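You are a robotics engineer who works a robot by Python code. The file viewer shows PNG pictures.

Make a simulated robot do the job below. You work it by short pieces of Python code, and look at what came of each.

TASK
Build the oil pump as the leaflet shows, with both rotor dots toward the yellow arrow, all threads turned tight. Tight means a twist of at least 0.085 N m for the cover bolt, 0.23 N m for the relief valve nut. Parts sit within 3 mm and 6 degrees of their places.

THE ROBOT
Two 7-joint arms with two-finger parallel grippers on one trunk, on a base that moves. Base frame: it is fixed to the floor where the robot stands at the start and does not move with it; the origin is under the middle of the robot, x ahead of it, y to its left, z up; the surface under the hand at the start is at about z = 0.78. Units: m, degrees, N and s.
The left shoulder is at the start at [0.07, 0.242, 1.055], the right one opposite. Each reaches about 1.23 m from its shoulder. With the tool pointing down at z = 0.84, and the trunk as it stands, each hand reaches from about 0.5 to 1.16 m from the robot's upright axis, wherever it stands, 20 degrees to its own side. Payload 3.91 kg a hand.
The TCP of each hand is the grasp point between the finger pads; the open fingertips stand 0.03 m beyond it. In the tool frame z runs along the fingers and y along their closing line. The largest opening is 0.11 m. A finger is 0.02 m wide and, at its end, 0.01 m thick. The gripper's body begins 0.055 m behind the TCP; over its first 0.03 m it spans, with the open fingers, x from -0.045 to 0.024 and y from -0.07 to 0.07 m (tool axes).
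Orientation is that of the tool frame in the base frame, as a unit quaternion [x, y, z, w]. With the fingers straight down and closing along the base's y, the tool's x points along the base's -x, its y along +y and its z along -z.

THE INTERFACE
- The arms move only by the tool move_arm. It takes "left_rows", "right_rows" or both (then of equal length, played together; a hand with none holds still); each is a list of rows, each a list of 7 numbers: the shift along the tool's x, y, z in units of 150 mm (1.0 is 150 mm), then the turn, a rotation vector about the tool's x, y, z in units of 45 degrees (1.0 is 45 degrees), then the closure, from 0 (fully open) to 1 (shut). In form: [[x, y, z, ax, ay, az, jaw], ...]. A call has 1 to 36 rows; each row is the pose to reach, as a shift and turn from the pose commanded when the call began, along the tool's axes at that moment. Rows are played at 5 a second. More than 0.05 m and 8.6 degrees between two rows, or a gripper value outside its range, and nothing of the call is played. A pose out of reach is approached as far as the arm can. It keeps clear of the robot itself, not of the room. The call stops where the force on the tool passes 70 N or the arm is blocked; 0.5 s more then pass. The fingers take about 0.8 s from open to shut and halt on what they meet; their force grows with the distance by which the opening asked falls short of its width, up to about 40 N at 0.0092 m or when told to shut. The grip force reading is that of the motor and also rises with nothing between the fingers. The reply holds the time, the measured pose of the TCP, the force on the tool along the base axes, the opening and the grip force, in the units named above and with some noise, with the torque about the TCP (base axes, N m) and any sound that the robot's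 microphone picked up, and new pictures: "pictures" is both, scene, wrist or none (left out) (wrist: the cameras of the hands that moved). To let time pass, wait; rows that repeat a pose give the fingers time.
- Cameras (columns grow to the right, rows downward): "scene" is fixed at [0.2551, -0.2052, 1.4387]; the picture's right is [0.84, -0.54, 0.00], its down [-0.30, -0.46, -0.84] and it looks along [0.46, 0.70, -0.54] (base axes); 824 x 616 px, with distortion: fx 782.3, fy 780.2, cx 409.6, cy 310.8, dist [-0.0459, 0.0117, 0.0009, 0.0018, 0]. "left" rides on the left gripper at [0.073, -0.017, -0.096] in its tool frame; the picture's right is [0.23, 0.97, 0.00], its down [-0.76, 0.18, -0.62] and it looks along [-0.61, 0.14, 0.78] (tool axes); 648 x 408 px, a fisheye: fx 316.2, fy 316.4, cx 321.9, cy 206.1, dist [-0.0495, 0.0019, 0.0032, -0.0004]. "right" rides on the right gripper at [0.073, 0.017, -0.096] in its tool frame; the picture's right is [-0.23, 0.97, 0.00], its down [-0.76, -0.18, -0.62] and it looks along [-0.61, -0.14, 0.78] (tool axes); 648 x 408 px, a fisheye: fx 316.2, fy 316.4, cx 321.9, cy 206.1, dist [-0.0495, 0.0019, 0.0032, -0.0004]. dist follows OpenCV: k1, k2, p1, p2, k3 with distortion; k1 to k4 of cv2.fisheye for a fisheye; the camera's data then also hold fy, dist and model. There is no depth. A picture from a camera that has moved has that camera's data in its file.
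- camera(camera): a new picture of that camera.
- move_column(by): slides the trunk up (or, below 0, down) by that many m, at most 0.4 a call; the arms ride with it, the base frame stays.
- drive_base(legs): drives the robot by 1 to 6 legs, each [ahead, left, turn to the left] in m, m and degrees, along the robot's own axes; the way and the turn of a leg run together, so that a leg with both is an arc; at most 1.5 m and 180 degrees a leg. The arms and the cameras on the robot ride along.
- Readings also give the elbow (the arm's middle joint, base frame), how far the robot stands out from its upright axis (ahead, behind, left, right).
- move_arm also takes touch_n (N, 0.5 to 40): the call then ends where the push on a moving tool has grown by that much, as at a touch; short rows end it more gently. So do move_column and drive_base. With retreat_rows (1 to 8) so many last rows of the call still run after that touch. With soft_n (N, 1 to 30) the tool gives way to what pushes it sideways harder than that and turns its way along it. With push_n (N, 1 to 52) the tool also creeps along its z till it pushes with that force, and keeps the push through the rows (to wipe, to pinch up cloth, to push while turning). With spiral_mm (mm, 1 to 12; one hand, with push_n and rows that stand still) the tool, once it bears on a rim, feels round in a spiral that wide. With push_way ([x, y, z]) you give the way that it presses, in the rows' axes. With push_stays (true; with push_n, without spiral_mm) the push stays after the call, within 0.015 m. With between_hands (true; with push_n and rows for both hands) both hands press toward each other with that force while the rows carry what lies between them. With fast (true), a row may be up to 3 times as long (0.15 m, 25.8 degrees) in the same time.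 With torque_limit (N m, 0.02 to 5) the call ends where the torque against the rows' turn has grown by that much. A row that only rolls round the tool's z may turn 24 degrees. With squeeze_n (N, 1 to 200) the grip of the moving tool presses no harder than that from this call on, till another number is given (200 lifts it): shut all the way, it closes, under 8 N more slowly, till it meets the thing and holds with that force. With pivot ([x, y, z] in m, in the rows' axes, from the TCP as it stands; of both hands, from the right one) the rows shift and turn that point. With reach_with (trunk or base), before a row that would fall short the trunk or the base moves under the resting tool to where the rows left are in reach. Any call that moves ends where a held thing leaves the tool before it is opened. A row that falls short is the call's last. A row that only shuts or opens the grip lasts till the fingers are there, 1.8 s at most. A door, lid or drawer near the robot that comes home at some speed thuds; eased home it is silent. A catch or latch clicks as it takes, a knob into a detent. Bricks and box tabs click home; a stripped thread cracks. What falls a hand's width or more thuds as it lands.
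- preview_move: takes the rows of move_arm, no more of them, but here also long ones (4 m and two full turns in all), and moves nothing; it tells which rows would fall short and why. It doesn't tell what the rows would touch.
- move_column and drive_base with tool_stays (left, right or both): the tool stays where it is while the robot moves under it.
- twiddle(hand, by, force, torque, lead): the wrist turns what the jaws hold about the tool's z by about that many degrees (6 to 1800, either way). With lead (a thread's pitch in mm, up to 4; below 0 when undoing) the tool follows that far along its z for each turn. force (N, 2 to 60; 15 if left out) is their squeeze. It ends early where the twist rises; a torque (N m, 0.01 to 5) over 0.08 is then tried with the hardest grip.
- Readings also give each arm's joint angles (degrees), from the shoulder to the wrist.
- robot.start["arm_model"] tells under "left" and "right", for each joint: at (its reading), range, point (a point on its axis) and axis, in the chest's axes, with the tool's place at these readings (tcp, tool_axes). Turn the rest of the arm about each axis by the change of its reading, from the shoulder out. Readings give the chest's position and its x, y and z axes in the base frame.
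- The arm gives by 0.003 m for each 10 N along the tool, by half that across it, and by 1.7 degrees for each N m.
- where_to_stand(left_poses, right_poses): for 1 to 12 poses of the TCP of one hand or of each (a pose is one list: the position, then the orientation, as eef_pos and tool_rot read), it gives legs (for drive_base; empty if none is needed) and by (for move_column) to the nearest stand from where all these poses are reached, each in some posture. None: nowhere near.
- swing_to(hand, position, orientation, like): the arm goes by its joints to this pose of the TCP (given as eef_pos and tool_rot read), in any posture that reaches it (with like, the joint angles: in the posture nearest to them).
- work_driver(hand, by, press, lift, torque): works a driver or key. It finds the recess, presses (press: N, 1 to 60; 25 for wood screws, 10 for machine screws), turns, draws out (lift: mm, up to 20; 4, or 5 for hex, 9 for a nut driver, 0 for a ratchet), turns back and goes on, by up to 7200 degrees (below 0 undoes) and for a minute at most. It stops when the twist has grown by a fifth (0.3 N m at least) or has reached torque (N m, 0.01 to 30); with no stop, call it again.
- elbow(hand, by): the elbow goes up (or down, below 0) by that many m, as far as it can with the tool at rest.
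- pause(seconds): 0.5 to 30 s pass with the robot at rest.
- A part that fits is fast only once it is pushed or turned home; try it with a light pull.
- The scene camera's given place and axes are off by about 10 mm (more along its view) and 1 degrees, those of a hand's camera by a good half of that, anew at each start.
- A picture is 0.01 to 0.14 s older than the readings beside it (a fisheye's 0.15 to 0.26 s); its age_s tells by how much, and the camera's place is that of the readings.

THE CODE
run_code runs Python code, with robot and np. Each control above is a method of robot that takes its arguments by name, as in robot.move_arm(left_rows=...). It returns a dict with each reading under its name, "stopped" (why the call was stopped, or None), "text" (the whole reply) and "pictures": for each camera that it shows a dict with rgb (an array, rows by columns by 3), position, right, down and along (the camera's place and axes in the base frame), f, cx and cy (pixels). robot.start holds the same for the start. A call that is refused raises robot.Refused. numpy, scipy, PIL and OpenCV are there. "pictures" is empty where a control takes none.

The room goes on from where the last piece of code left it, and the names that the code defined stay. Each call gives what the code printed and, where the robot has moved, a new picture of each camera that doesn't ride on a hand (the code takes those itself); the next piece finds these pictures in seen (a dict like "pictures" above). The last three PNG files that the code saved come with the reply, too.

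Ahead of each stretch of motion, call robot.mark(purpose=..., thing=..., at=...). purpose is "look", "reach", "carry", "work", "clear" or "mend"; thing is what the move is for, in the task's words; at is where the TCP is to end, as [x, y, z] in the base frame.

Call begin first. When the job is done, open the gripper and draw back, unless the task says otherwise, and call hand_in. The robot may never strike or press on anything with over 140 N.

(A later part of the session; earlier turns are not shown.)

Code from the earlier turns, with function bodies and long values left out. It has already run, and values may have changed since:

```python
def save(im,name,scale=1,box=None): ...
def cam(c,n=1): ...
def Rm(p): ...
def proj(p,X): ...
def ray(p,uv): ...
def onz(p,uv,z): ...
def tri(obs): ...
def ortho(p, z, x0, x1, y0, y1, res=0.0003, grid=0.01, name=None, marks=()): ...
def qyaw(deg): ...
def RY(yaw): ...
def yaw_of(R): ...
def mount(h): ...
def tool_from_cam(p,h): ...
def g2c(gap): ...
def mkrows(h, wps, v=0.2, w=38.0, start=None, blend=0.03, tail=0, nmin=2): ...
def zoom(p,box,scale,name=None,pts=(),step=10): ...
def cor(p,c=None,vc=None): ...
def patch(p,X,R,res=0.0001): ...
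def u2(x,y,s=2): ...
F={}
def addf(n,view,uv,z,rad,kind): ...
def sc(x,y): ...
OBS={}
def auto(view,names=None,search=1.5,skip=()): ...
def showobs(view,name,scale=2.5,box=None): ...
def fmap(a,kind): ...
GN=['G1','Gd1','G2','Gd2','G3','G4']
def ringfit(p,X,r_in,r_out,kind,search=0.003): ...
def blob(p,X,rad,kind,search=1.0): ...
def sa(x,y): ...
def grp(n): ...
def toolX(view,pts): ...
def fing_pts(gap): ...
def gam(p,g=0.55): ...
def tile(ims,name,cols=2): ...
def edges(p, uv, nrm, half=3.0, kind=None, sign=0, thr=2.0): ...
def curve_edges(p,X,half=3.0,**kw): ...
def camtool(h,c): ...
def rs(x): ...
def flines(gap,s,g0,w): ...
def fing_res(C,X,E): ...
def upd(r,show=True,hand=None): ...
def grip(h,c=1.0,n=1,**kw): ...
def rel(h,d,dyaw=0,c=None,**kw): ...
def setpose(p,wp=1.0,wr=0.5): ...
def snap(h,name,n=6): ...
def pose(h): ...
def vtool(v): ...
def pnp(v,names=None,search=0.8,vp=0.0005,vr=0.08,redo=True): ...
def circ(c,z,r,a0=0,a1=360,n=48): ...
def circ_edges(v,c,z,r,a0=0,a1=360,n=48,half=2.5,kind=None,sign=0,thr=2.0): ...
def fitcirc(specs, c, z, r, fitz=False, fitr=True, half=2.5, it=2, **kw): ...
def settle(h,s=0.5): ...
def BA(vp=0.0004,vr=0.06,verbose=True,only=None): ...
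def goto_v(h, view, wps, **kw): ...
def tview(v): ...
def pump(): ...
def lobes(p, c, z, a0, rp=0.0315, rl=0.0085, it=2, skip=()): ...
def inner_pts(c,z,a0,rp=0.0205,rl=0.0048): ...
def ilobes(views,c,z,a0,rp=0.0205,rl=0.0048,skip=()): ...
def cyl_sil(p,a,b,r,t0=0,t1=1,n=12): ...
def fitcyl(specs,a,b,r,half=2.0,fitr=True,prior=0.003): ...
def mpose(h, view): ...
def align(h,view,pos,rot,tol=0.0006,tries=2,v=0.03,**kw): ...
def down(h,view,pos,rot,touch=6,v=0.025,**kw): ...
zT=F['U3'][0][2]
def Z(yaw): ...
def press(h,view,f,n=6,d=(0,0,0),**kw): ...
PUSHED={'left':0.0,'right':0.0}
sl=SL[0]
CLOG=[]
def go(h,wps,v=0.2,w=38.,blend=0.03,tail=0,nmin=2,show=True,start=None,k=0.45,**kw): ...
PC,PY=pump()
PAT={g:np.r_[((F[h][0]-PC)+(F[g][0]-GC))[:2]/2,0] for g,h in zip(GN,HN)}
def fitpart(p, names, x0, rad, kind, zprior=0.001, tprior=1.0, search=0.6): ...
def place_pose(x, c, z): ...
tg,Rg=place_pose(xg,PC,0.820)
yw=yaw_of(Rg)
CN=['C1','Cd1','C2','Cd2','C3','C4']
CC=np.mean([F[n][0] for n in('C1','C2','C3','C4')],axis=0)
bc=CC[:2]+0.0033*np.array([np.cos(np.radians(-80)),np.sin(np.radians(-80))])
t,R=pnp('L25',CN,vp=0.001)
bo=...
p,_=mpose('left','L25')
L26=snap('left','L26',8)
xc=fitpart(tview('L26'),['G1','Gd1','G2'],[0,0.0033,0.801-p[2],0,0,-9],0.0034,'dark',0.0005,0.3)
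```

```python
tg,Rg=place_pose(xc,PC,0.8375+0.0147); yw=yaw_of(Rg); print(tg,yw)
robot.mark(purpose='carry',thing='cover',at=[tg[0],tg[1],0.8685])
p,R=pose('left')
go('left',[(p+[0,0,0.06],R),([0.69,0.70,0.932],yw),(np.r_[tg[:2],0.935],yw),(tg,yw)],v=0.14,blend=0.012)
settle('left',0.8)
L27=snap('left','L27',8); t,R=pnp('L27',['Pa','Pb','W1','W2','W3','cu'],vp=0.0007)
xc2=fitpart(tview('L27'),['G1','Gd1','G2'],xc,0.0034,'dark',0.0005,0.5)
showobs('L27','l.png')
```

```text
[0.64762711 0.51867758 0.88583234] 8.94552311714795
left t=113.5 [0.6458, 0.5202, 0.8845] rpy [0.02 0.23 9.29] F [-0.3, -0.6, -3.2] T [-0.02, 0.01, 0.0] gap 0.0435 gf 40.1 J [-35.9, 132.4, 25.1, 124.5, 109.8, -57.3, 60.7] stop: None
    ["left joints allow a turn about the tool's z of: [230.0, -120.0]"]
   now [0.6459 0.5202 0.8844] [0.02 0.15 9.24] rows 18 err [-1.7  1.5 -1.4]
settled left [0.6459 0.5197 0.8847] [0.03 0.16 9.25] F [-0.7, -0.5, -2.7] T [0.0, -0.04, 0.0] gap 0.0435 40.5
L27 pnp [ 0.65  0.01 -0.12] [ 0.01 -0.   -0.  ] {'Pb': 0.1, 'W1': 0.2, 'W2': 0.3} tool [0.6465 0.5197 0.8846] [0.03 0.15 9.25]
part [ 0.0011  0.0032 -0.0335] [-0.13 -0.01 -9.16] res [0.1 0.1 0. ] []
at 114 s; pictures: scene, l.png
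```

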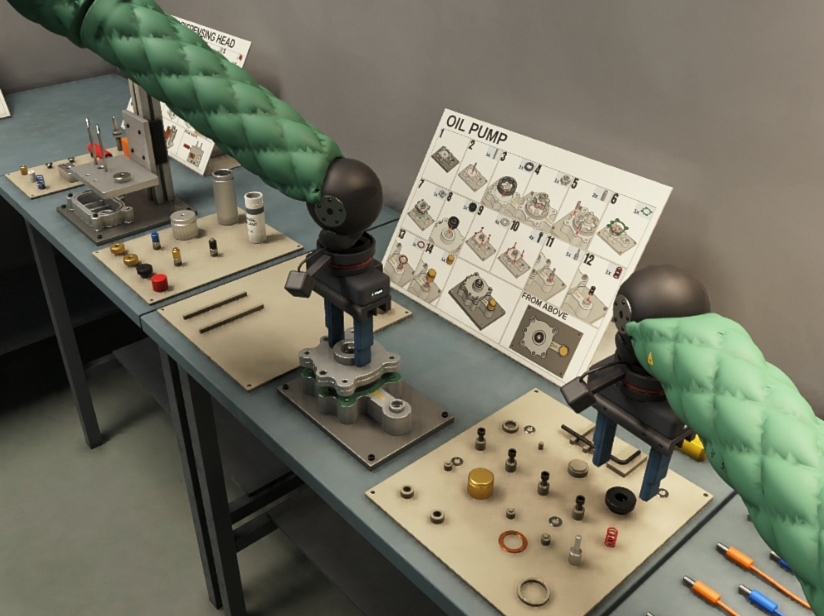

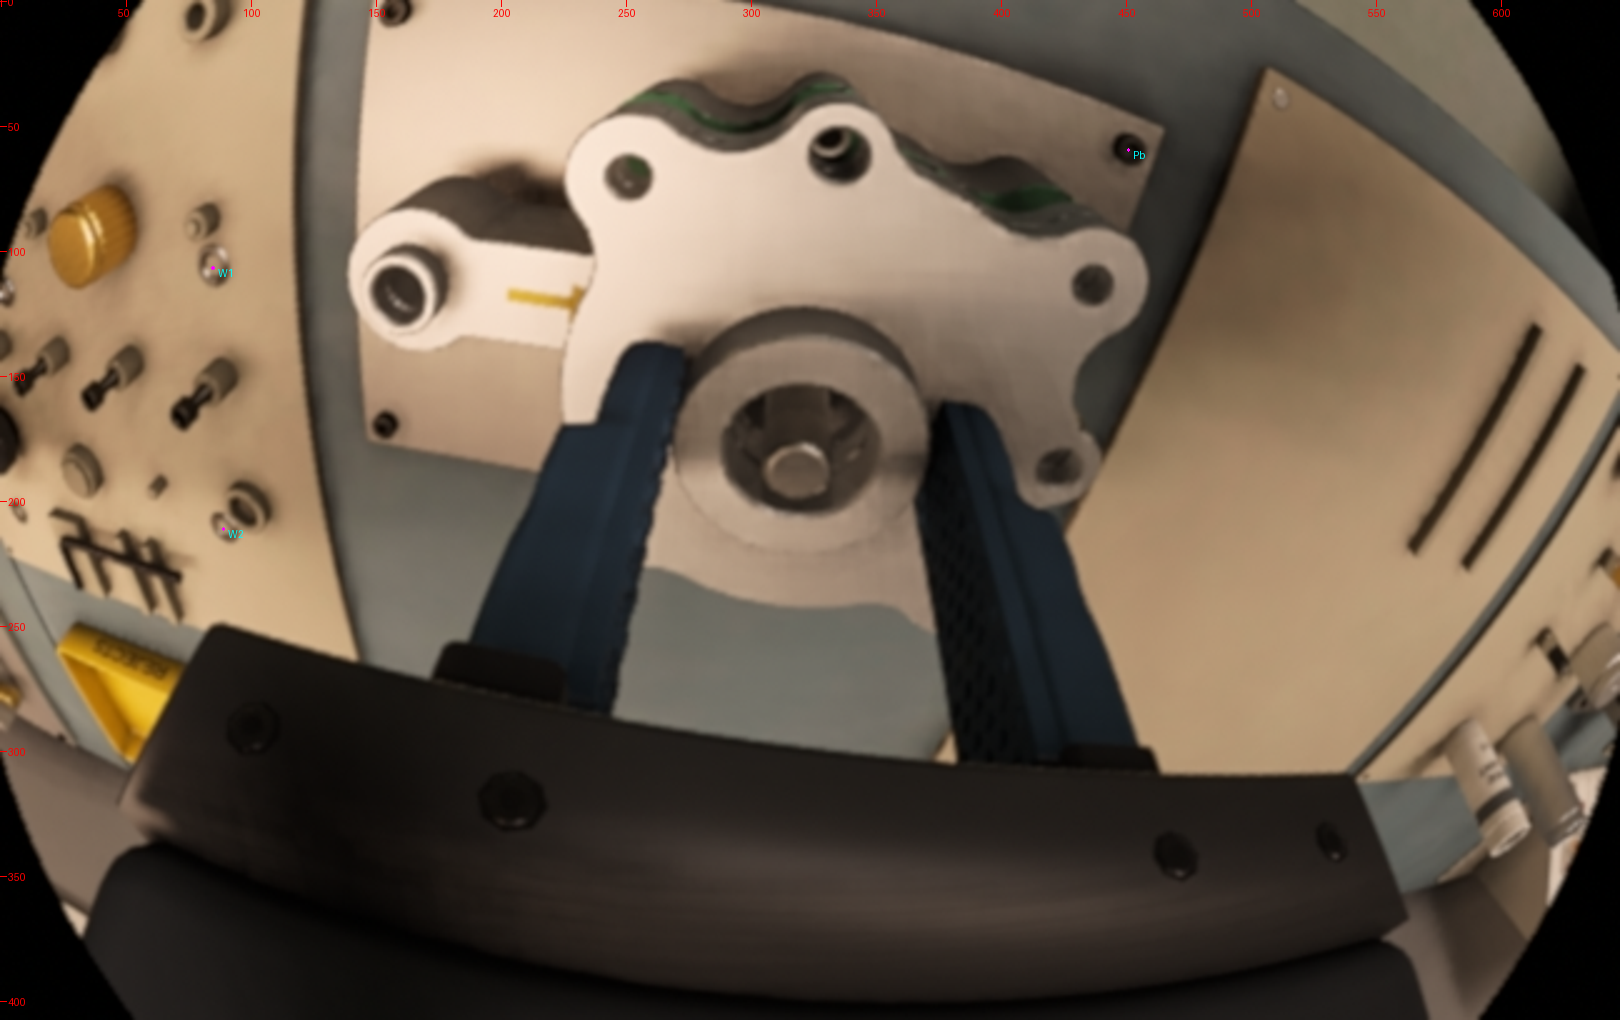

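```python
tg,Rg=place_pose(xc2,PC,0.8207+0.0147); yw=yaw_of(Rg); print(tg,yw)
robot.mark(purpose='work',thing='cover',at=list(tg))
align('left','L27',tg+[0,0,0.013],yw,tol=0.0012)
p=down('left','L27',tg+[0,0,-0.004],yw,touch=9,v=0.02); print('cover bottom',p[2]-0.0335-0.0147); print(CLOG[-3:])
```

```text
[0.64756558 0.5185462  0.86891332] 9.159585120149075
align err mm [-0.3   0.29  0.11] [0.03 0.18 0.12] F [0.6, 0.2, -3.1] None
down to [0.6483 0.5183 0.8702] [ 0.09 -0.29  9.04] F [0.0, -2.4, -0.7] T [0.06, 0.05, -0.07] gap 0.0435 | stopped in row 6 (left hand): the force on the tool changed by as much as w []
cover bottom 0.8220050717690093
[('left', 113.5, array([-1.7,  1.5, -1.4]), array([-0.2, -0.5,  0.3]), False), ('left', 115.3, array([-0.3,  0.3,  0.1]), array([-1. ,  0.6, -0.6]), False), ('left', 117.2, array([ 0.7, -0.2,  5.3]), array([-0.2,  0.2,  0.1]), True)]
at 117 s; pictures: scene
```

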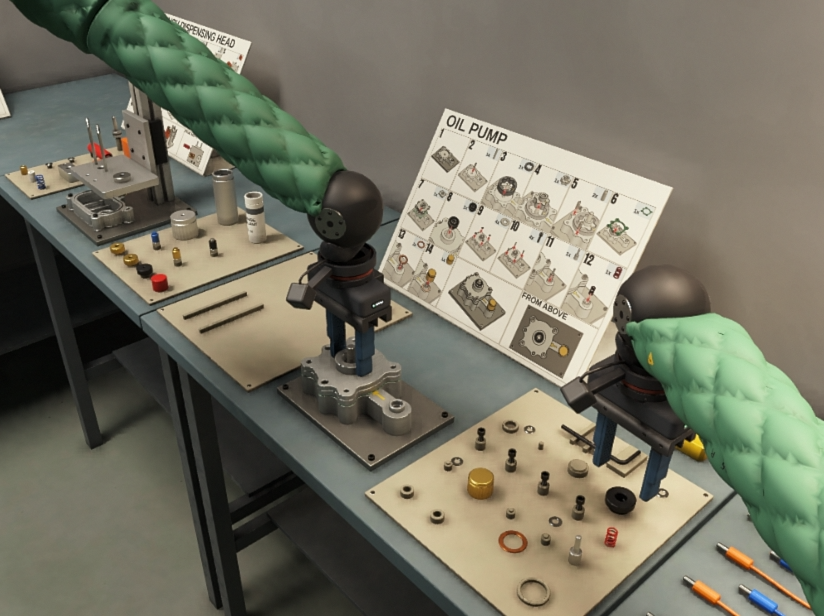

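```python
p=press('left','L27',15,4); PUSHED['left']=0.0045; print('cover bottom',p[2]-0.0335-0.0147)
robot.mark(purpose='clear',thing='cover',at=[0.648,0.5185,0.92])
grip('left',g2c(0.056))
L28=snap('left','L28',8); S9=snap('scene','S9',8); t,R=pnp('L28',['Pa','Pb','W1','W2'],vp=0.0007)
xc3=fitpart(cor('L28'),['G1','Gd1','G2'],np.r_[PC[:2],0.8355,0,0,0],0.0034,'dark',0.003,0.5)
xc4=fitpart(cor('S9'),['G1','G2','G4'],np.r_[PC[:2],0.8355,0,0,0],0.0034,'dark',0.003,0.5)
tile([zoom(gam(L28,0.8),(180,20,480,280),3),zoom(gam(S9,0.8),(290,325,420,430),7)],'a.png')
```

```text
pressed 15 [0.6483 0.5184 0.8703] [ 0.12 -0.45  9.02] F [0.4, 2.5, 12.3] T [0.06, 0.03, 0.01] gap 0.0435 None []
cover bottom 0.8221461831686678
left t=119.6 [0.6474, 0.5183, 0.8705] rpy [-0.02 -0.23  8.95] F [0.5, 0.0, -0.8] T [-0.01, 0.03, -0.02] gap 0.0556 gf 0.1 J [-37.2, 132.8, 24.8, 124.7, 108.2, -55.6, 61.5] stop: None
    ["left joints allow a turn about the tool's z of: [230.0, -120.0]"]
L28 pnp [-0.19 -0.5   0.06] [-0.04  0.    0.04] {'Pb': 0.1, 'W1': 0.2, 'W2': 0.2} tool [0.6472 0.518  0.8705] [-0.06 -0.3   8.99]
part [0.6483 0.5219 0.8365] [ 0.02  0.07 -0.14] res [0.1 0.1 0.1] []
part [0.6478 0.5207 0.8373] [ 0.22  0.09 -0.25] res [0.  0.1 0.1] []
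at 120 s; pictures: scene, a.png
```

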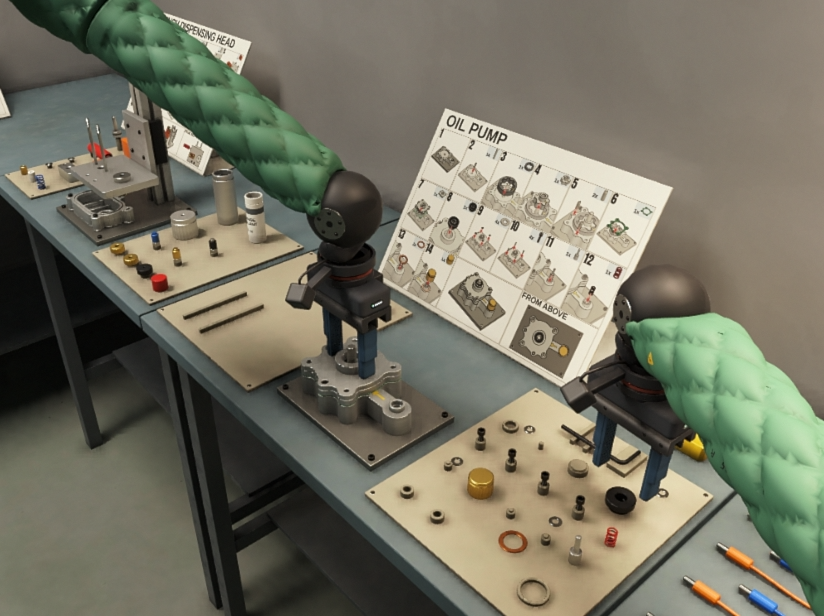

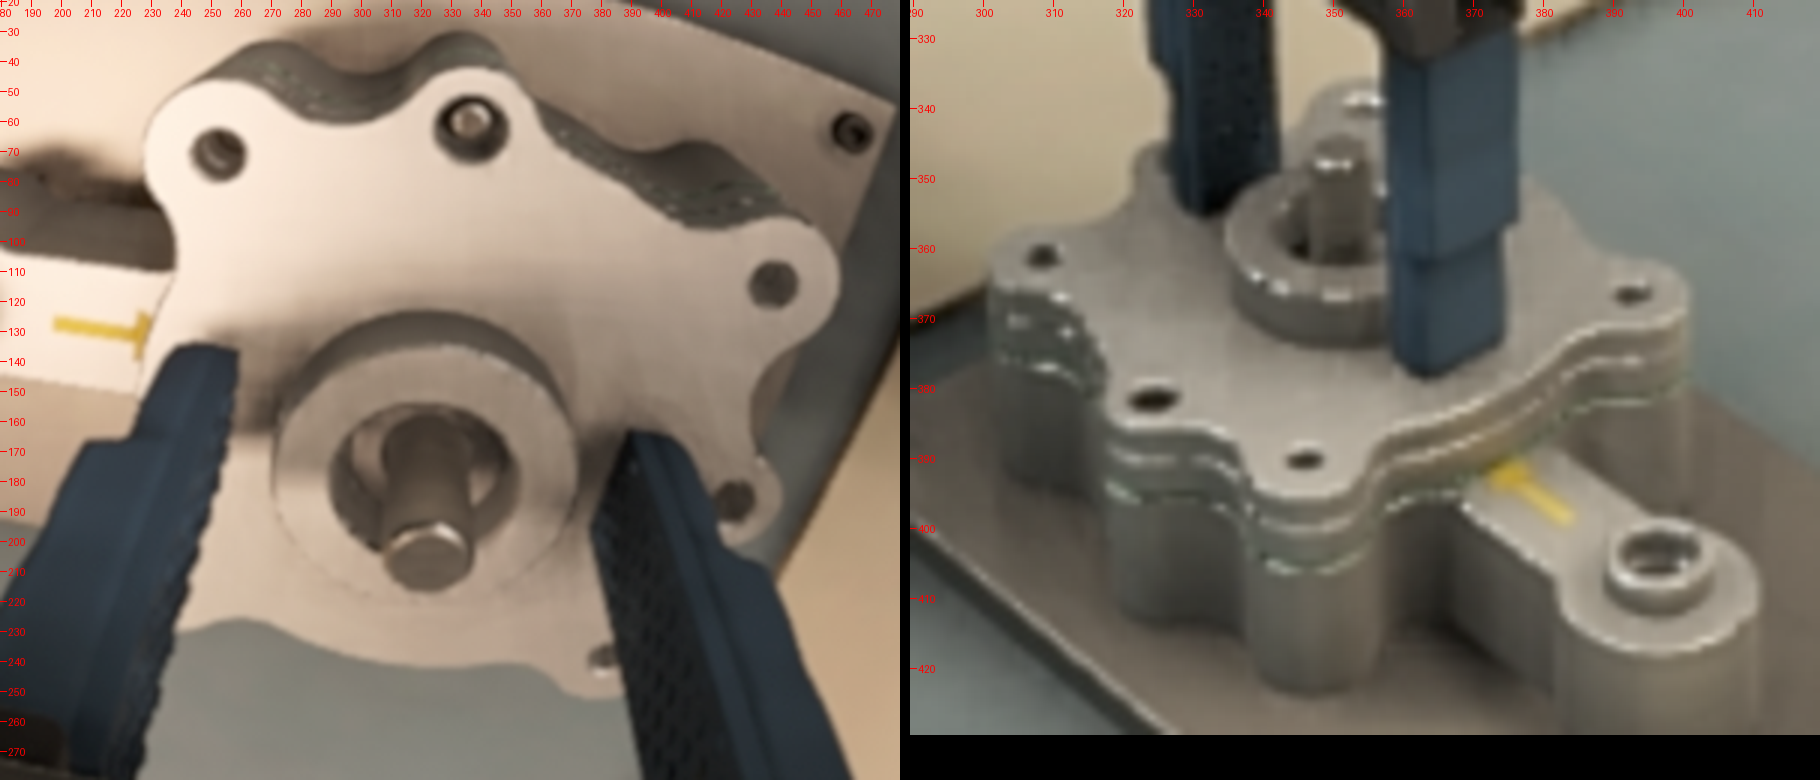

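```python
robot.mark(purpose='clear',thing='cover',at=[0.58,0.78,0.98])
p,R=pose('left')
go('left',[(p+[0,0,0.065],R),([0.58,0.78,0.98],9,g2c(0.08))],v=0.2,blend=0.025)
settle('right')
R13=snap('right','R13',10); S10=snap('scene','S10',10); L29=snap('left','L29',8)
t,R=pnp('R13',['W2','W4','U3','U4'])
so,E=fitcirc([('R13',-80,80),('S10',0,110)],sl,0.800,0.0165,fitz=True,half=3)
tile([zoom(gam(R13,0.5),(275,90,360,175),8,None,proj(cor('R13'),circ(so,so[2],so[3]))),zoom(gam(S10,0.5),(595,475,645,525),14,None,proj(cor('S10'),np.r_[circ(so,so[2],so[3]),circ(so,zT,0.013,150,330,12)]))],'a.png')
```

```text
left t=122.5 [0.5797, 0.778, 0.9777] rpy [0.   0.   9.06] F [-0.3, 0.0, -0.1] T [0.01, 0.01, -0.01] gap 0.0828 gf 0.0 J [9.0, 105.6, -5.5, 118.7, 104.9, -85.6, 35.4] stop: None
    ["left joints allow a turn about the tool's z of: [210.0, -160.0]"]
   now [0.5797 0.7781 0.9775] [0.02 0.   8.99] rows 11 err [-0.3 -1.9 -2.5]
settled right [0.8044 0.1862 0.8596] [0.32 0.   4.9 ] F [0.2, -1.1, 0.7] T [-0.01, -0.02, -0.02] gap 0.0551 0.0
R13 pnp [-0.37  0.27  0.01] [0.03 0.02 0.01] {'W2': 0.3, 'W4': 0.3, 'U3': 0.3, 'U4': 0.3} tool [0.804  0.1865 0.8596] [0.35 0.02 4.91]
circle [0.80496 0.18554 0.80072 0.01675] n 44 mad mm 0.065
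at 123 s; pictures: scene, a.png
```

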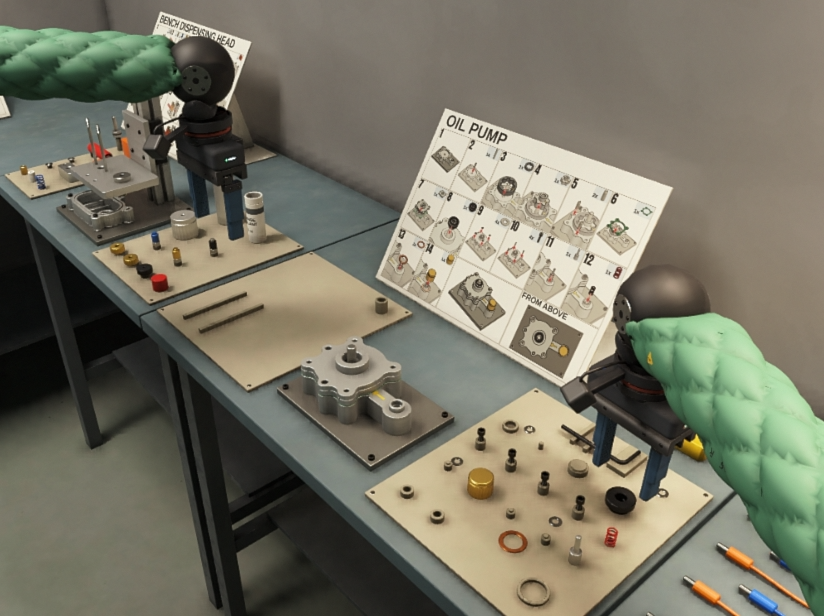

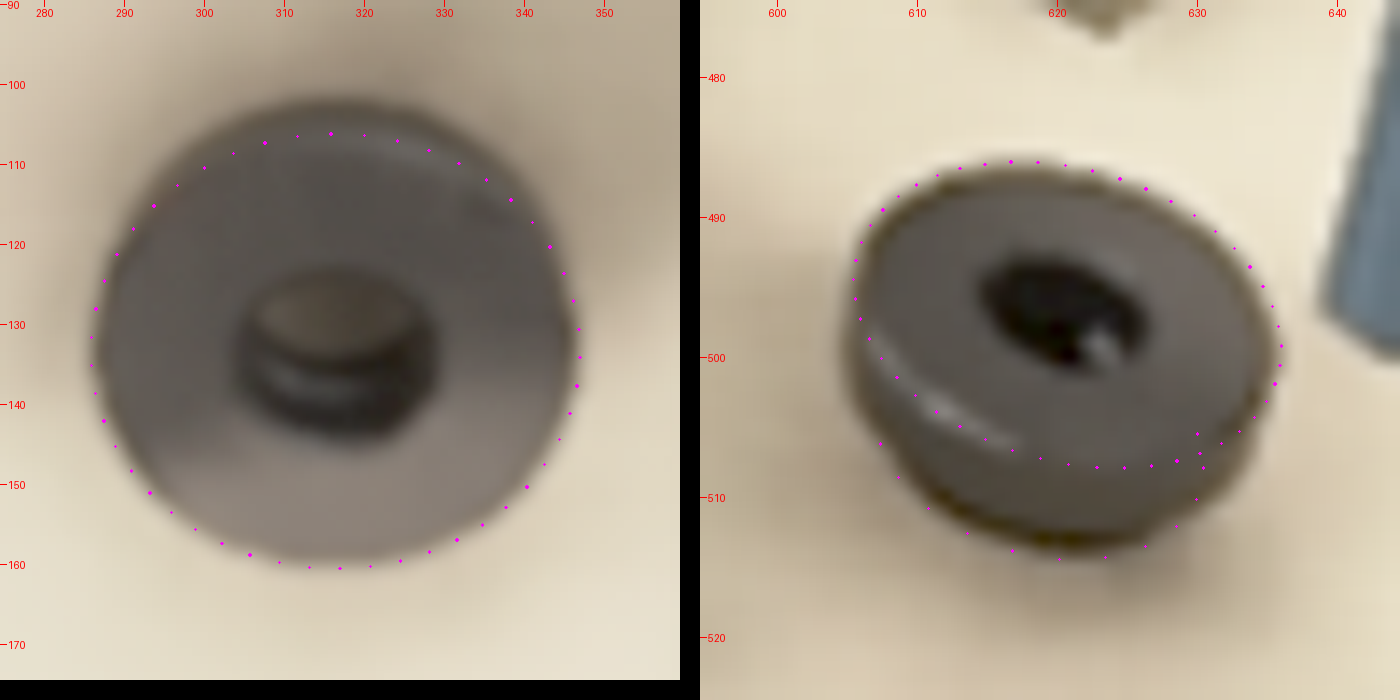

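```python
tg=np.array([so[0],so[1],so[2]-0.0058+0.03])
robot.mark(purpose='reach',thing='shaft seal',at=list(tg))
go('right',[(tg,5,g2c(0.045))],v=0.06,tail=1,start=mpose('right','R13'),squeeze_n=200)
p,_=mpose('right','R13'); print(np.round((p-tg)*1e3,1))
assert np.linalg.norm((p-tg)[:2])<0.003 and abs(p[2]-tg[2])<0.0017
grip('right',1.0)
R14=snap('right','R14',8); p,R=mpose('right','R13'); zs=so[2]-p[2]
st_,E=fitcirc([(tview('R14'),-50,50)],[0,0],zs,0.01675,fitr=False,half=4)
zoom(gam(R14,0.5),(260,100,380,220),7,'a.png',proj(tview('R14'),circ(st_,zs,st_[3])));
```

```text
right t=124.7 [0.807, 0.1851, 0.8243] rpy [-0.23 -0.11  4.7 ] F [-0.1, -0.1, -0.1] T [-0.04, -0.01, 0.0] gap 0.0449 gf 0.1 J [84.9, 28.3, -86.5, 97.4, -94.9, 91.4, -116.2] stop: None
    ["right joints allow a turn about the tool's z of: [290.0, -50.0]"]
   now [0.8067 0.1849 0.8243] [-0.23 -0.13  4.77] rows 6 err [ 1.4 -0.3 -0.7]
[ 1.4 -0.3 -0.7]
right t=125.8 [0.8046, 0.1852, 0.8256] rpy [-0.12 -0.22  4.93] F [0.2, -0.5, 1.2] T [-0.01, 0.02, 0.0] gap 0.0328 gf 40.1 J [84.9, 28.3, -86.5, 97.4, -94.9, 91.4, -116.2] stop: None
    ["right joints allow a turn about the tool's z of: [290.0, -50.0]"]
circle [ 0.0003  -0.00006 -0.02489  0.01675] n 16 mad mm 0.052
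at 126 s; pictures: scene, a.png
```

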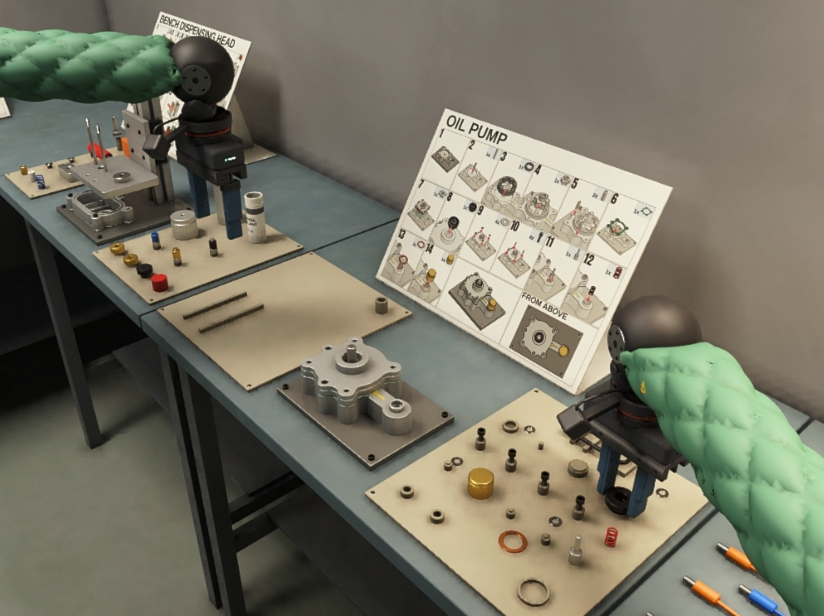

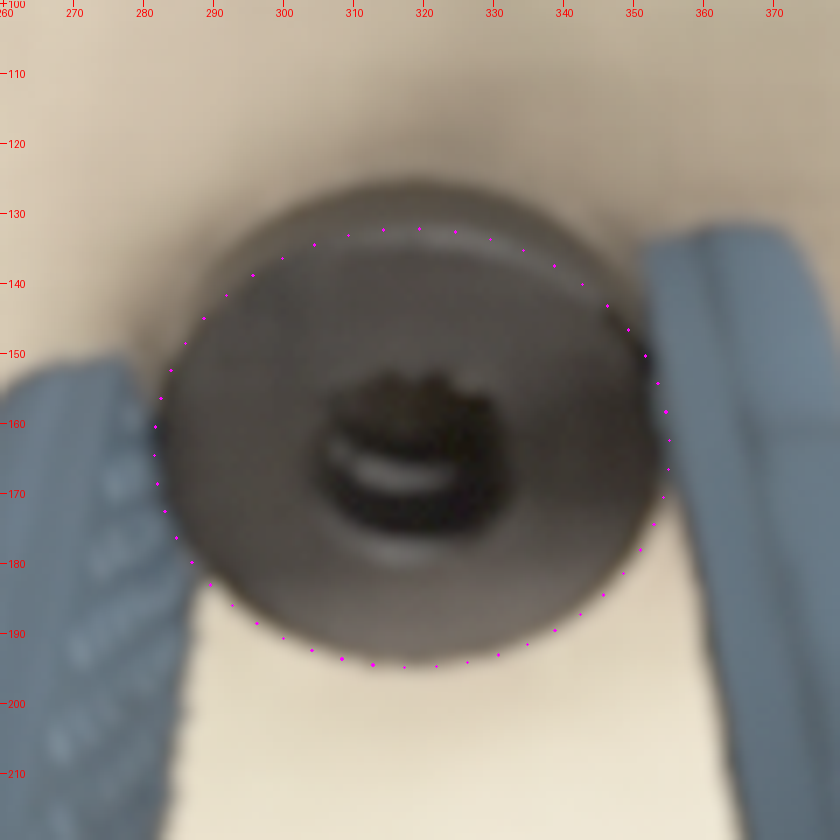

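```python
_grp=grp
def grp(n): return 'K' if n[0]=='K' else _grp(n)
for k,g in zip(['K1','Kd1','K2','Kd2','K3','K4'],GN): F[k]=[np.r_[PC[:2],0.8365]+PAT[g],0.0036*(1.25 if 'd' in k else 1),'dark']
SHX=PC[:2]+0.0033*np.array([np.cos(np.radians(PY-90)),np.sin(np.radians(PY-90))]); print(SHX,F['SH'][0])
yw=5; tg=np.r_[SHX-Z(yw).apply([0.0003,0,0])[:2],0.9115]
robot.mark(purpose='carry',thing='shaft seal',at=[tg[0],tg[1],0.882])
p,R=pose('right')
go('right',[(p+[0,0,0.07],R),(tg+[0.005,-0.02,0.018],yw),(tg,yw)],v=0.17,blend=0.02)
settle('right',0.8)
R15=snap('right','R15',8); t,R=pnp('R15',['Pa','Pb','Pd','K1','K2','K4','W1'],vp=0.001)
st_,E=fitcirc([(tview('R15'),-50,50)],st_,zs,0.01675,fitr=False,half=2)
showobs('R15','r.png')
```

```text
[0.6486233  0.51870087] [0.64857586 0.51869424 0.8099938 ]
right t=129.2 [0.6508, 0.5183, 0.9115] rpy [-0.12 -0.22  4.93] F [0.2, -0.1, 0.4] T [0.0, 0.04, 0.02] gap 0.0328 gf 40.2 J [90.3, -2.4, -84.3, 90.7, -90.3, 95.5, -91.9] stop: None
    ["right joints allow a turn about the tool's z of: [260.0, -70.0]"]
   now [0.6505 0.5183 0.9115] [-0.1  -0.19  4.89] rows 15 err [ 2.1 -0.4 -0. ]
settled right [0.6507 0.5184 0.9111] [-0.11 -0.18  4.89] F [0.6, 0.6, 0.2] T [0.0, 0.02, 0.01] gap 0.0328 39.4
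R15 pnp [-1.35  0.58 -0.05] [-0.03  0.03  0.05] {'Pa': 0.3, 'Pd': 0.2, 'K1': 0.1, 'K2': 0.1, 'K4': 0.6, 'W1': 0.1} tool [0.6493 0.519  0.911 ] [-0.14 -0.14  4.95]
circle [ 0.00043 -0.00011 -0.02489  0.01675] n 16 mad mm 0.057
at 130 s; pictures: scene, r.png
```

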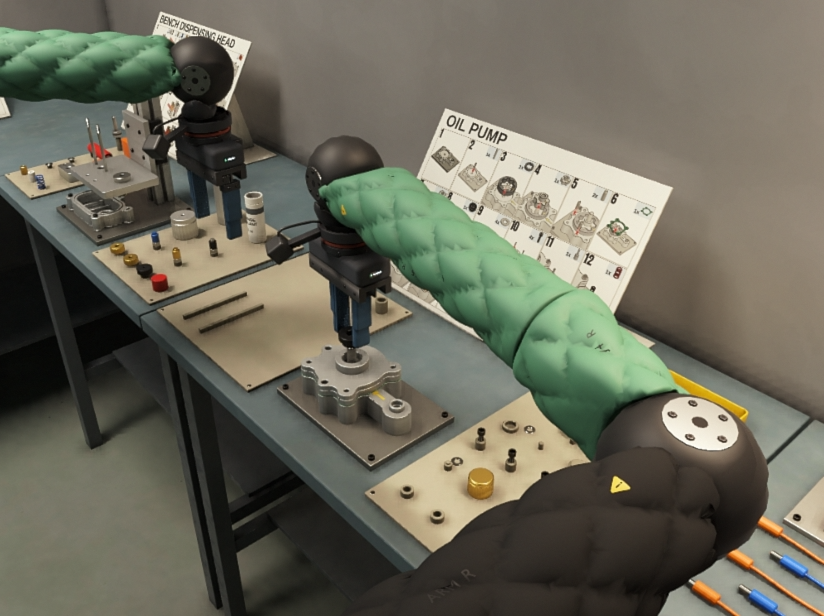

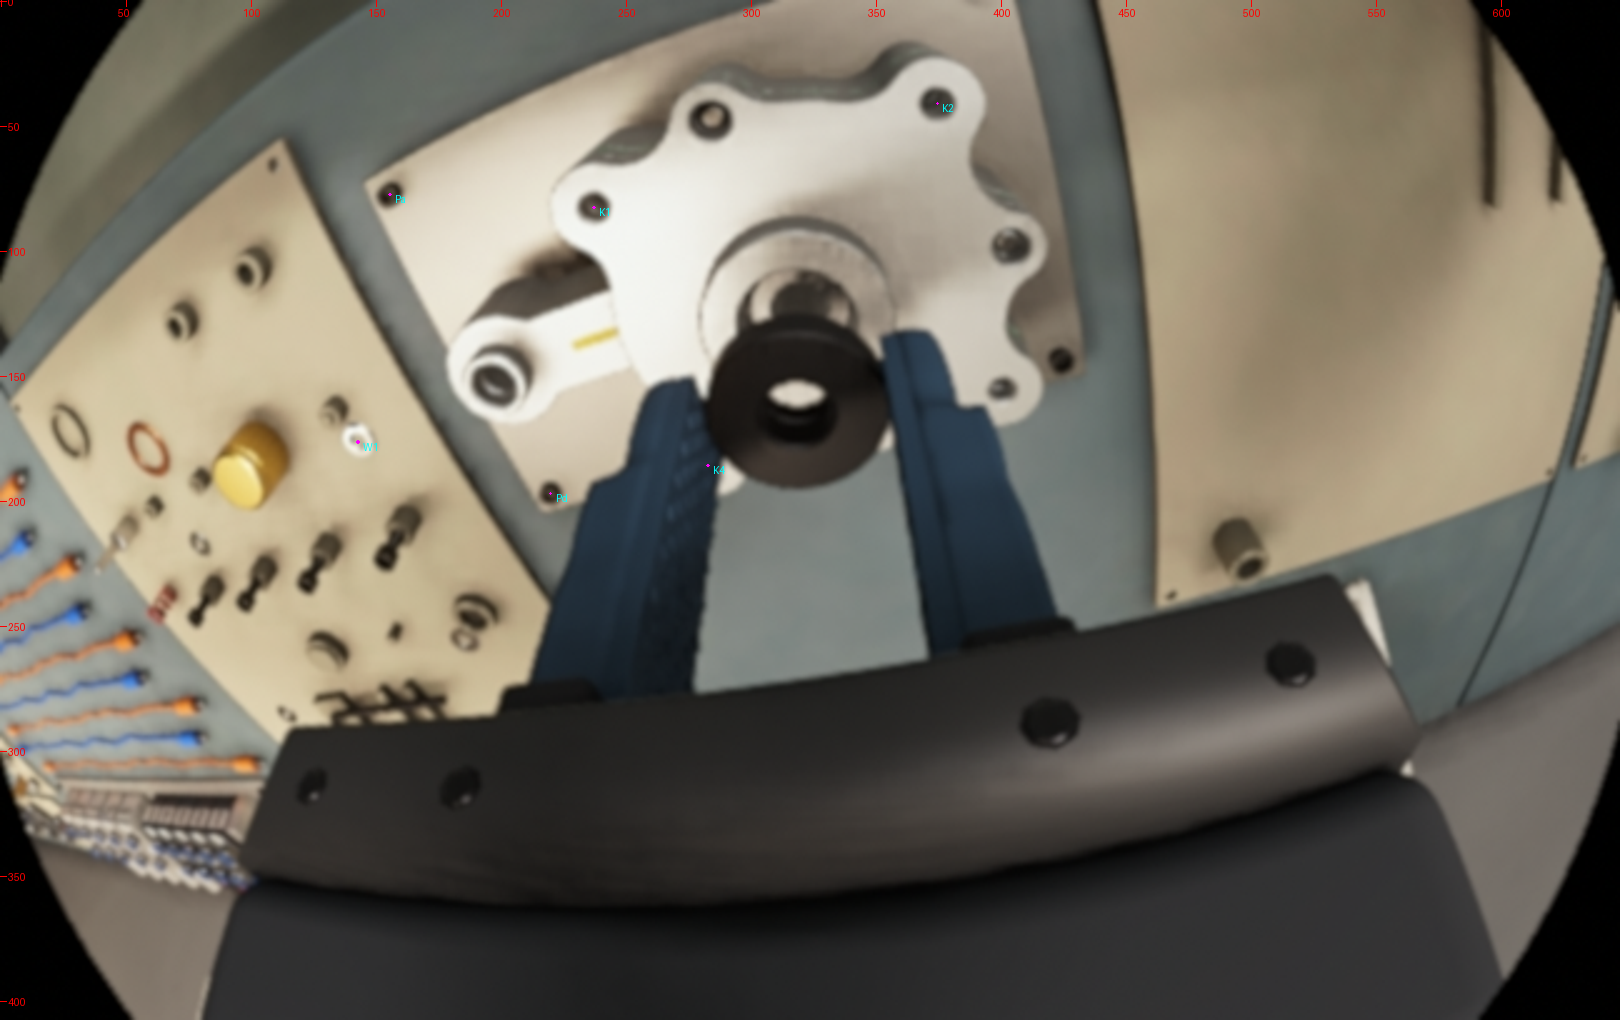

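```python
OBS.pop(('R15','K4')); auto('R15',['K3','Pc','cu'],0.6)
auto('L28',['K1','Kd1','K2','Pb'],0.6); auto('S10',['K1','K2','K4','Kd1','Pa','Pb','Pd'],0.6); auto('L29',['K1','K2','K3','K4','Pa','Pb','Pc','Pd','T3'],0.8)
for k in [k for k in OBS if k[0] in('L21','L22','L24','L27','L20')]: OBS.pop(k)
BA(vp=0.0006,only=['R15','L28','L29','S10','R13'])
PC,PY=pump(); print({n:np.round((F[n][0]-F[h][0])*1e3,2) for n,h in zip(['K1','K2','K3','K4'],['H1','H2','H3','H4'])})
SHX=PC[:2]+0.0033*np.array([np.cos(np.radians(PY-90)),np.sin(np.radians(PY-90))])
tg=np.r_[SHX-Z(yw).apply([0.0004,0,0])[:2],0.9115]; print(tg,vtool('R15')[0])
robot.mark(purpose='work',thing='shaft seal',at=[tg[0],tg[1],0.882])
align('right','R15',tg+[0,0,-0.003],yw,tol=0.0012)
p=down('right','R15',tg+[0,0,-0.032],yw,touch=6,v=0.02); print('seal bottom',p[2]-0.0393)
```

```text
cost 130.6 n 323 {'g0': 2.51, 'w': 9.72}
scene [ 8.85 -0.6   0.05] [ 0.65  0.11 -0.7 ] sd [1.06 1.12 0.89] [0.06 0.06 0.05]
left [ 0.08 -1.89  6.43] [0.46 0.03 0.41] sd [0.15 0.2  0.48] [0.05 0.04 0.04]
right [ 1.09  0.6  -1.51] [-0.46  0.29  0.02] sd [0.18 0.26 0.49] [0.07 0.05 0.04]
L28 6 rms 0.13 [] (array([-0.18, -0.61, -0.02]), array([-0.03, -0.01,  0.03]))
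L29 7 rms 1.19 [('Pb', 3.1)] (array([ 0.29,  0.82, -0.09]), array([0.02, 0.  , 0.04]))
R13 4 rms 0.13 [] (array([-0.26,  0.3 ,  0.11]), array([0.01, 0.  , 0.  ]))
R15 8 rms 0.17 [] (array([-1.04,  0.32, -0.  ]), array([0.03, 0.03, 0.01]))
S10 7 rms 0.11 [] 
{'C': 0.8012, 'G': 0.7949, 'H': 0.8192, 'K': 0.8364, 'P': 0.7916, 'SH': 0.8101, 'T': 0.7865, 'W': 0.7871, 'cu': 0.7861, 'di': 0.8043, 'do': 0.8042}
{'K1': array([ 0.03, -0.06, 17.14]), 'K2': array([ 0.25, -0.03, 17.14]), 'K3': array([ 0.06,  0.01, 17.14]), 'K4': array([-0.14, -0.12, 17.14])}
[0.64828703 0.51857151 0.9115    ] [0.64957308 0.51874945 0.91105471]
align err mm [-0.88  0.48 -0.3 ] [-0.07 -0.16 -0.07] F [0.2, 0.1, 0.5] None
down to [0.6463 0.5182 0.8832] [-0.1  -0.17  4.91] F [0.5, -0.3, -0.3] T [-0.02, -0.02, 0.03] gap 0.0328 | stopped in row 9 (right hand): the force on the tool changed by as much as  ['heard: snap']
seal bottom 0.8439266538411984
at 134 s; pictures: scene
```

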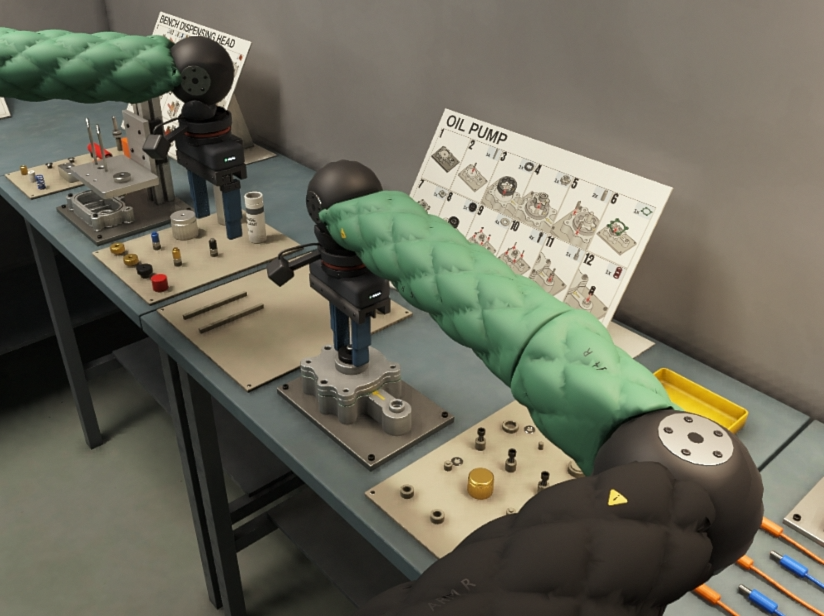

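```python
p=press('right','R15',15,4); PUSHED['right']=0.0045; print('seal bottom',p[2]-0.0393)
R16=snap('right','R16',6); pnp('R16',['Pa','Pd','K1','K2','K3','Pc','W1'],vp=0.001)
robot.mark(purpose='clear',thing='shaft seal',at=[0.648,0.5185,0.92])
grip('right',g2c(0.044))
R17=snap('right','R17',8); S11=snap('scene','S11',8); L30=snap('left','L30',8); pnp('R17',['Pa','Pd','K1','K2','K3','Pc','W1'],vp=0.001)
u=proj(cor('L30'),[0.648,0.519,0.85]).astype(int)
tile([zoom(gam(R17,0.6),(240,80,400,240),4.5),zoom(gam(S11,0.7),(320,325,385,390),11),zoom(gam(L30,0.7),(u[0]-35,u[1]-35,u[0]+35,u[1]+35),10)],'a.png',3)
```

```text
pressed 15 [0.6463 0.5177 0.8831] [0.08 0.24 4.96] F [-2.7, -2.3, 16.0] T [-0.11, 0.0, 0.01] gap 0.0328 None []
seal bottom 0.8437921568609578
R16 pnp [ 1.8   1.2  -0.57] [ 0.04  0.04 -0.01] {'Pa': 0.2, 'Pd': 0.3, 'K1': 0.2, 'K2': 0.3, 'K3': 0.1, 'Pc': 0.5} tool [0.6491 0.5186 0.8825] [0.1  0.26 4.93]
right t=135.8 [0.6476, 0.5174, 0.8833] rpy [-0.1   0.35  4.93] F [-0.1, -0.4, 0.3] T [-0.03, 0.0, -0.03] gap 0.0438 gf 0.1 J [88.7, -2.3, -85.7, 90.8, -91.4, 94.0, -92.1] stop: None
    ["right joints allow a turn about the tool's z of: [270.0, -70.0]"]
R17 pnp [ 0.83  1.   -1.16] [ 0.05  0.04 -0.01] {'Pa': 0.1, 'Pd': 4.7, 'K1': 0.2, 'K2': 0.1, 'Pc': 0.4} tool [0.6486 0.5186 0.8819] [-0.    0.35  4.93]
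at 136 s; pictures: scene
```

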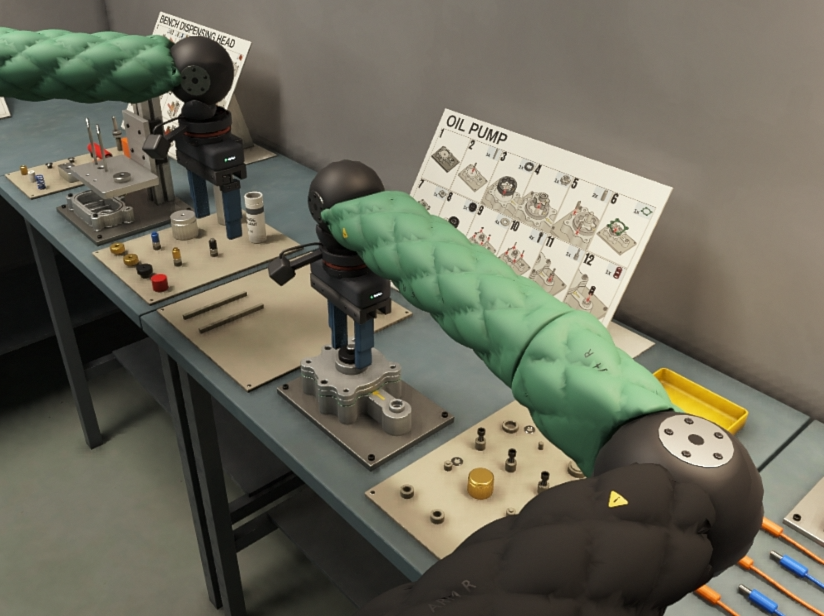

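View /workdir/runs/start0/a.png

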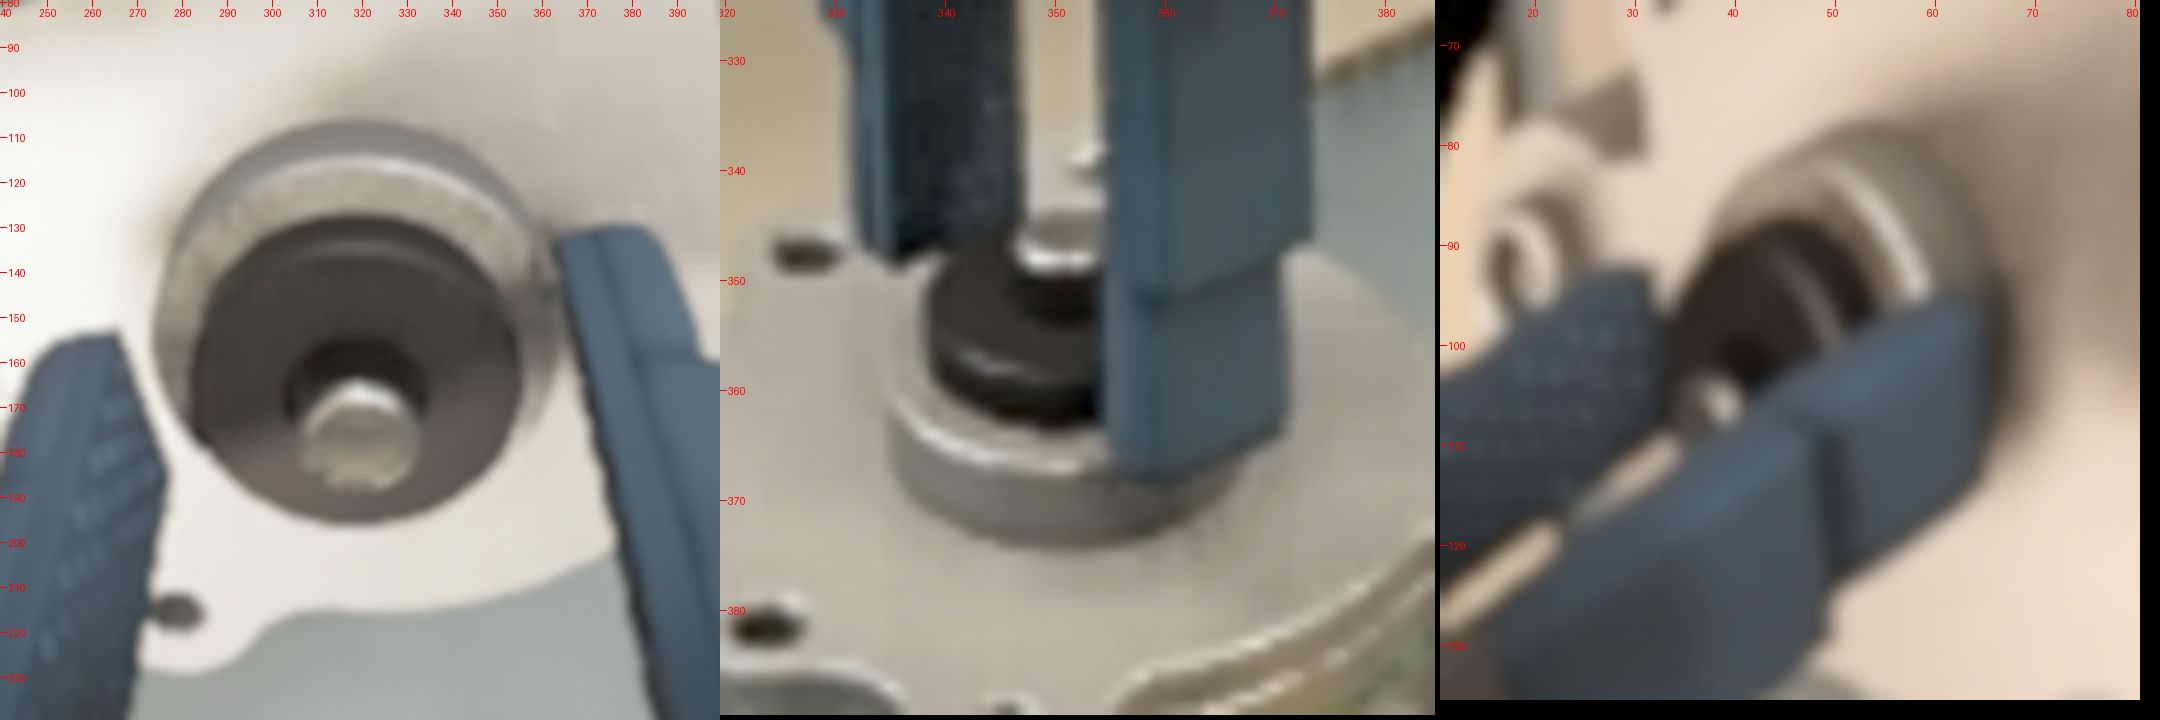

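```python
OBS.pop(('L29','Pb'),None)
for k in [k for k in OBS if k[0] in('R16','R17')]: OBS.pop(k)
zT=F['U3'][0][2]
print({n:np.round(F[n][0],4) for n in('W1','W2','W3','W4')},zT)
print('post',tri([(cor('R9'),u2(1133,168,2.5)),(cor('S1'),sa(391,328))]))
W=F['W1'][0]; yw=27
robot.mark(purpose='reach',thing='washer',at=[W[0],W[1],zT+0.03])
p,R=pose('right')
go('right',[(p+[0,0,0.04],R),(np.r_[W[:2]+[-0.005,0.03],0.90],yw,g2c(0.024)),(np.r_[W[:2],0.836],yw,g2c(0.024))],v=0.17,blend=0.02)
for i in range(3):
    settle('right',0.5); snap('right','R18',8); pnp('R18',['Pd','cu','W3','W2','K4','K1','U3'],vp=0.001)
showobs('R18','r.png')
```

```text
{'W1': array([0.6931, 0.3424, 0.7871]), 'W2': array([0.8047, 0.3406, 0.7871]), 'W3': array([0.7288, 0.2067, 0.7871]), 'W4': array([0.8623, 0.1735, 0.7871])} 0.7864633207234675
post (array([0.67680056, 0.34052478, 0.79458156]), [array([1.1, 0.7]), array([-0.5,  0.3])])
right t=138.2 [0.694, 0.3421, 0.8334] rpy [ 0.25  0.06 26.82] F [-0.3, 0.1, -0.4] T [0.0, -0.04, 0.01] gap 0.0234 gf 0.2 J [85.4, 15.9, -87.3, 102.7, -94.2, 91.9, -120.4] stop: None
    ["right joints allow a turn about the tool's z of: [300.0, -50.0]"]
   now [0.6939 0.3422 0.8334] [ 0.3   0.09 26.79] rows 10 err [ 0.8 -0.2 -2.6]
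settled right [0.6939 0.3423 0.8337] [ 0.3   0.08 26.79] F [0.3, 1.1, 0.0] T [0.0, -0.01, 0.04] gap 0.0234 0.1
R18 pnp [-0.1   0.81  0.15] [-0.07 -0.01 -0.03] {'Pd': 0.7, 'cu': 0.3, 'W3': 1.6, 'K4': 0.1, 'K1': 0.6} tool [0.6938 0.3429 0.8338] [ 0.23  0.1  26.76]
settled right [0.6939 0.3424 0.8337] [ 0.3   0.08 26.79] F [1.0, -1.1, -0.3] T [-0.02, -0.02, 0.02] gap 0.0234 0.2
R18 pnp [-0.14  0.91  0.29] [-0.08 -0.01 -0.01] {'Pd': 0.8, 'cu': 0.2, 'W3': 1.5, 'K4': 0.1, 'K1': 0.6} tool [0.6938 0.3431 0.834 ] [ 0.22  0.11 26.79]
settled right [0.6939 0.3424 0.8337] [ 0.29  0.08 26.79] F [1.3, -0.2, -0.1] T [-0.04, -0.03, 0.01] gap 0.0234 0.0
R18 pnp [-0.16  0.93  0.31] [-0.08 -0.01 -0.01] {'Pd': 0.7, 'cu': 0.2, 'W3': 1.4, 'K4': 0.1, 'K1': 0.7} tool [0.6938 0.3432 0.834 ] [ 0.22  0.11 26.79]
at 140 s; pictures: scene, r.png
```

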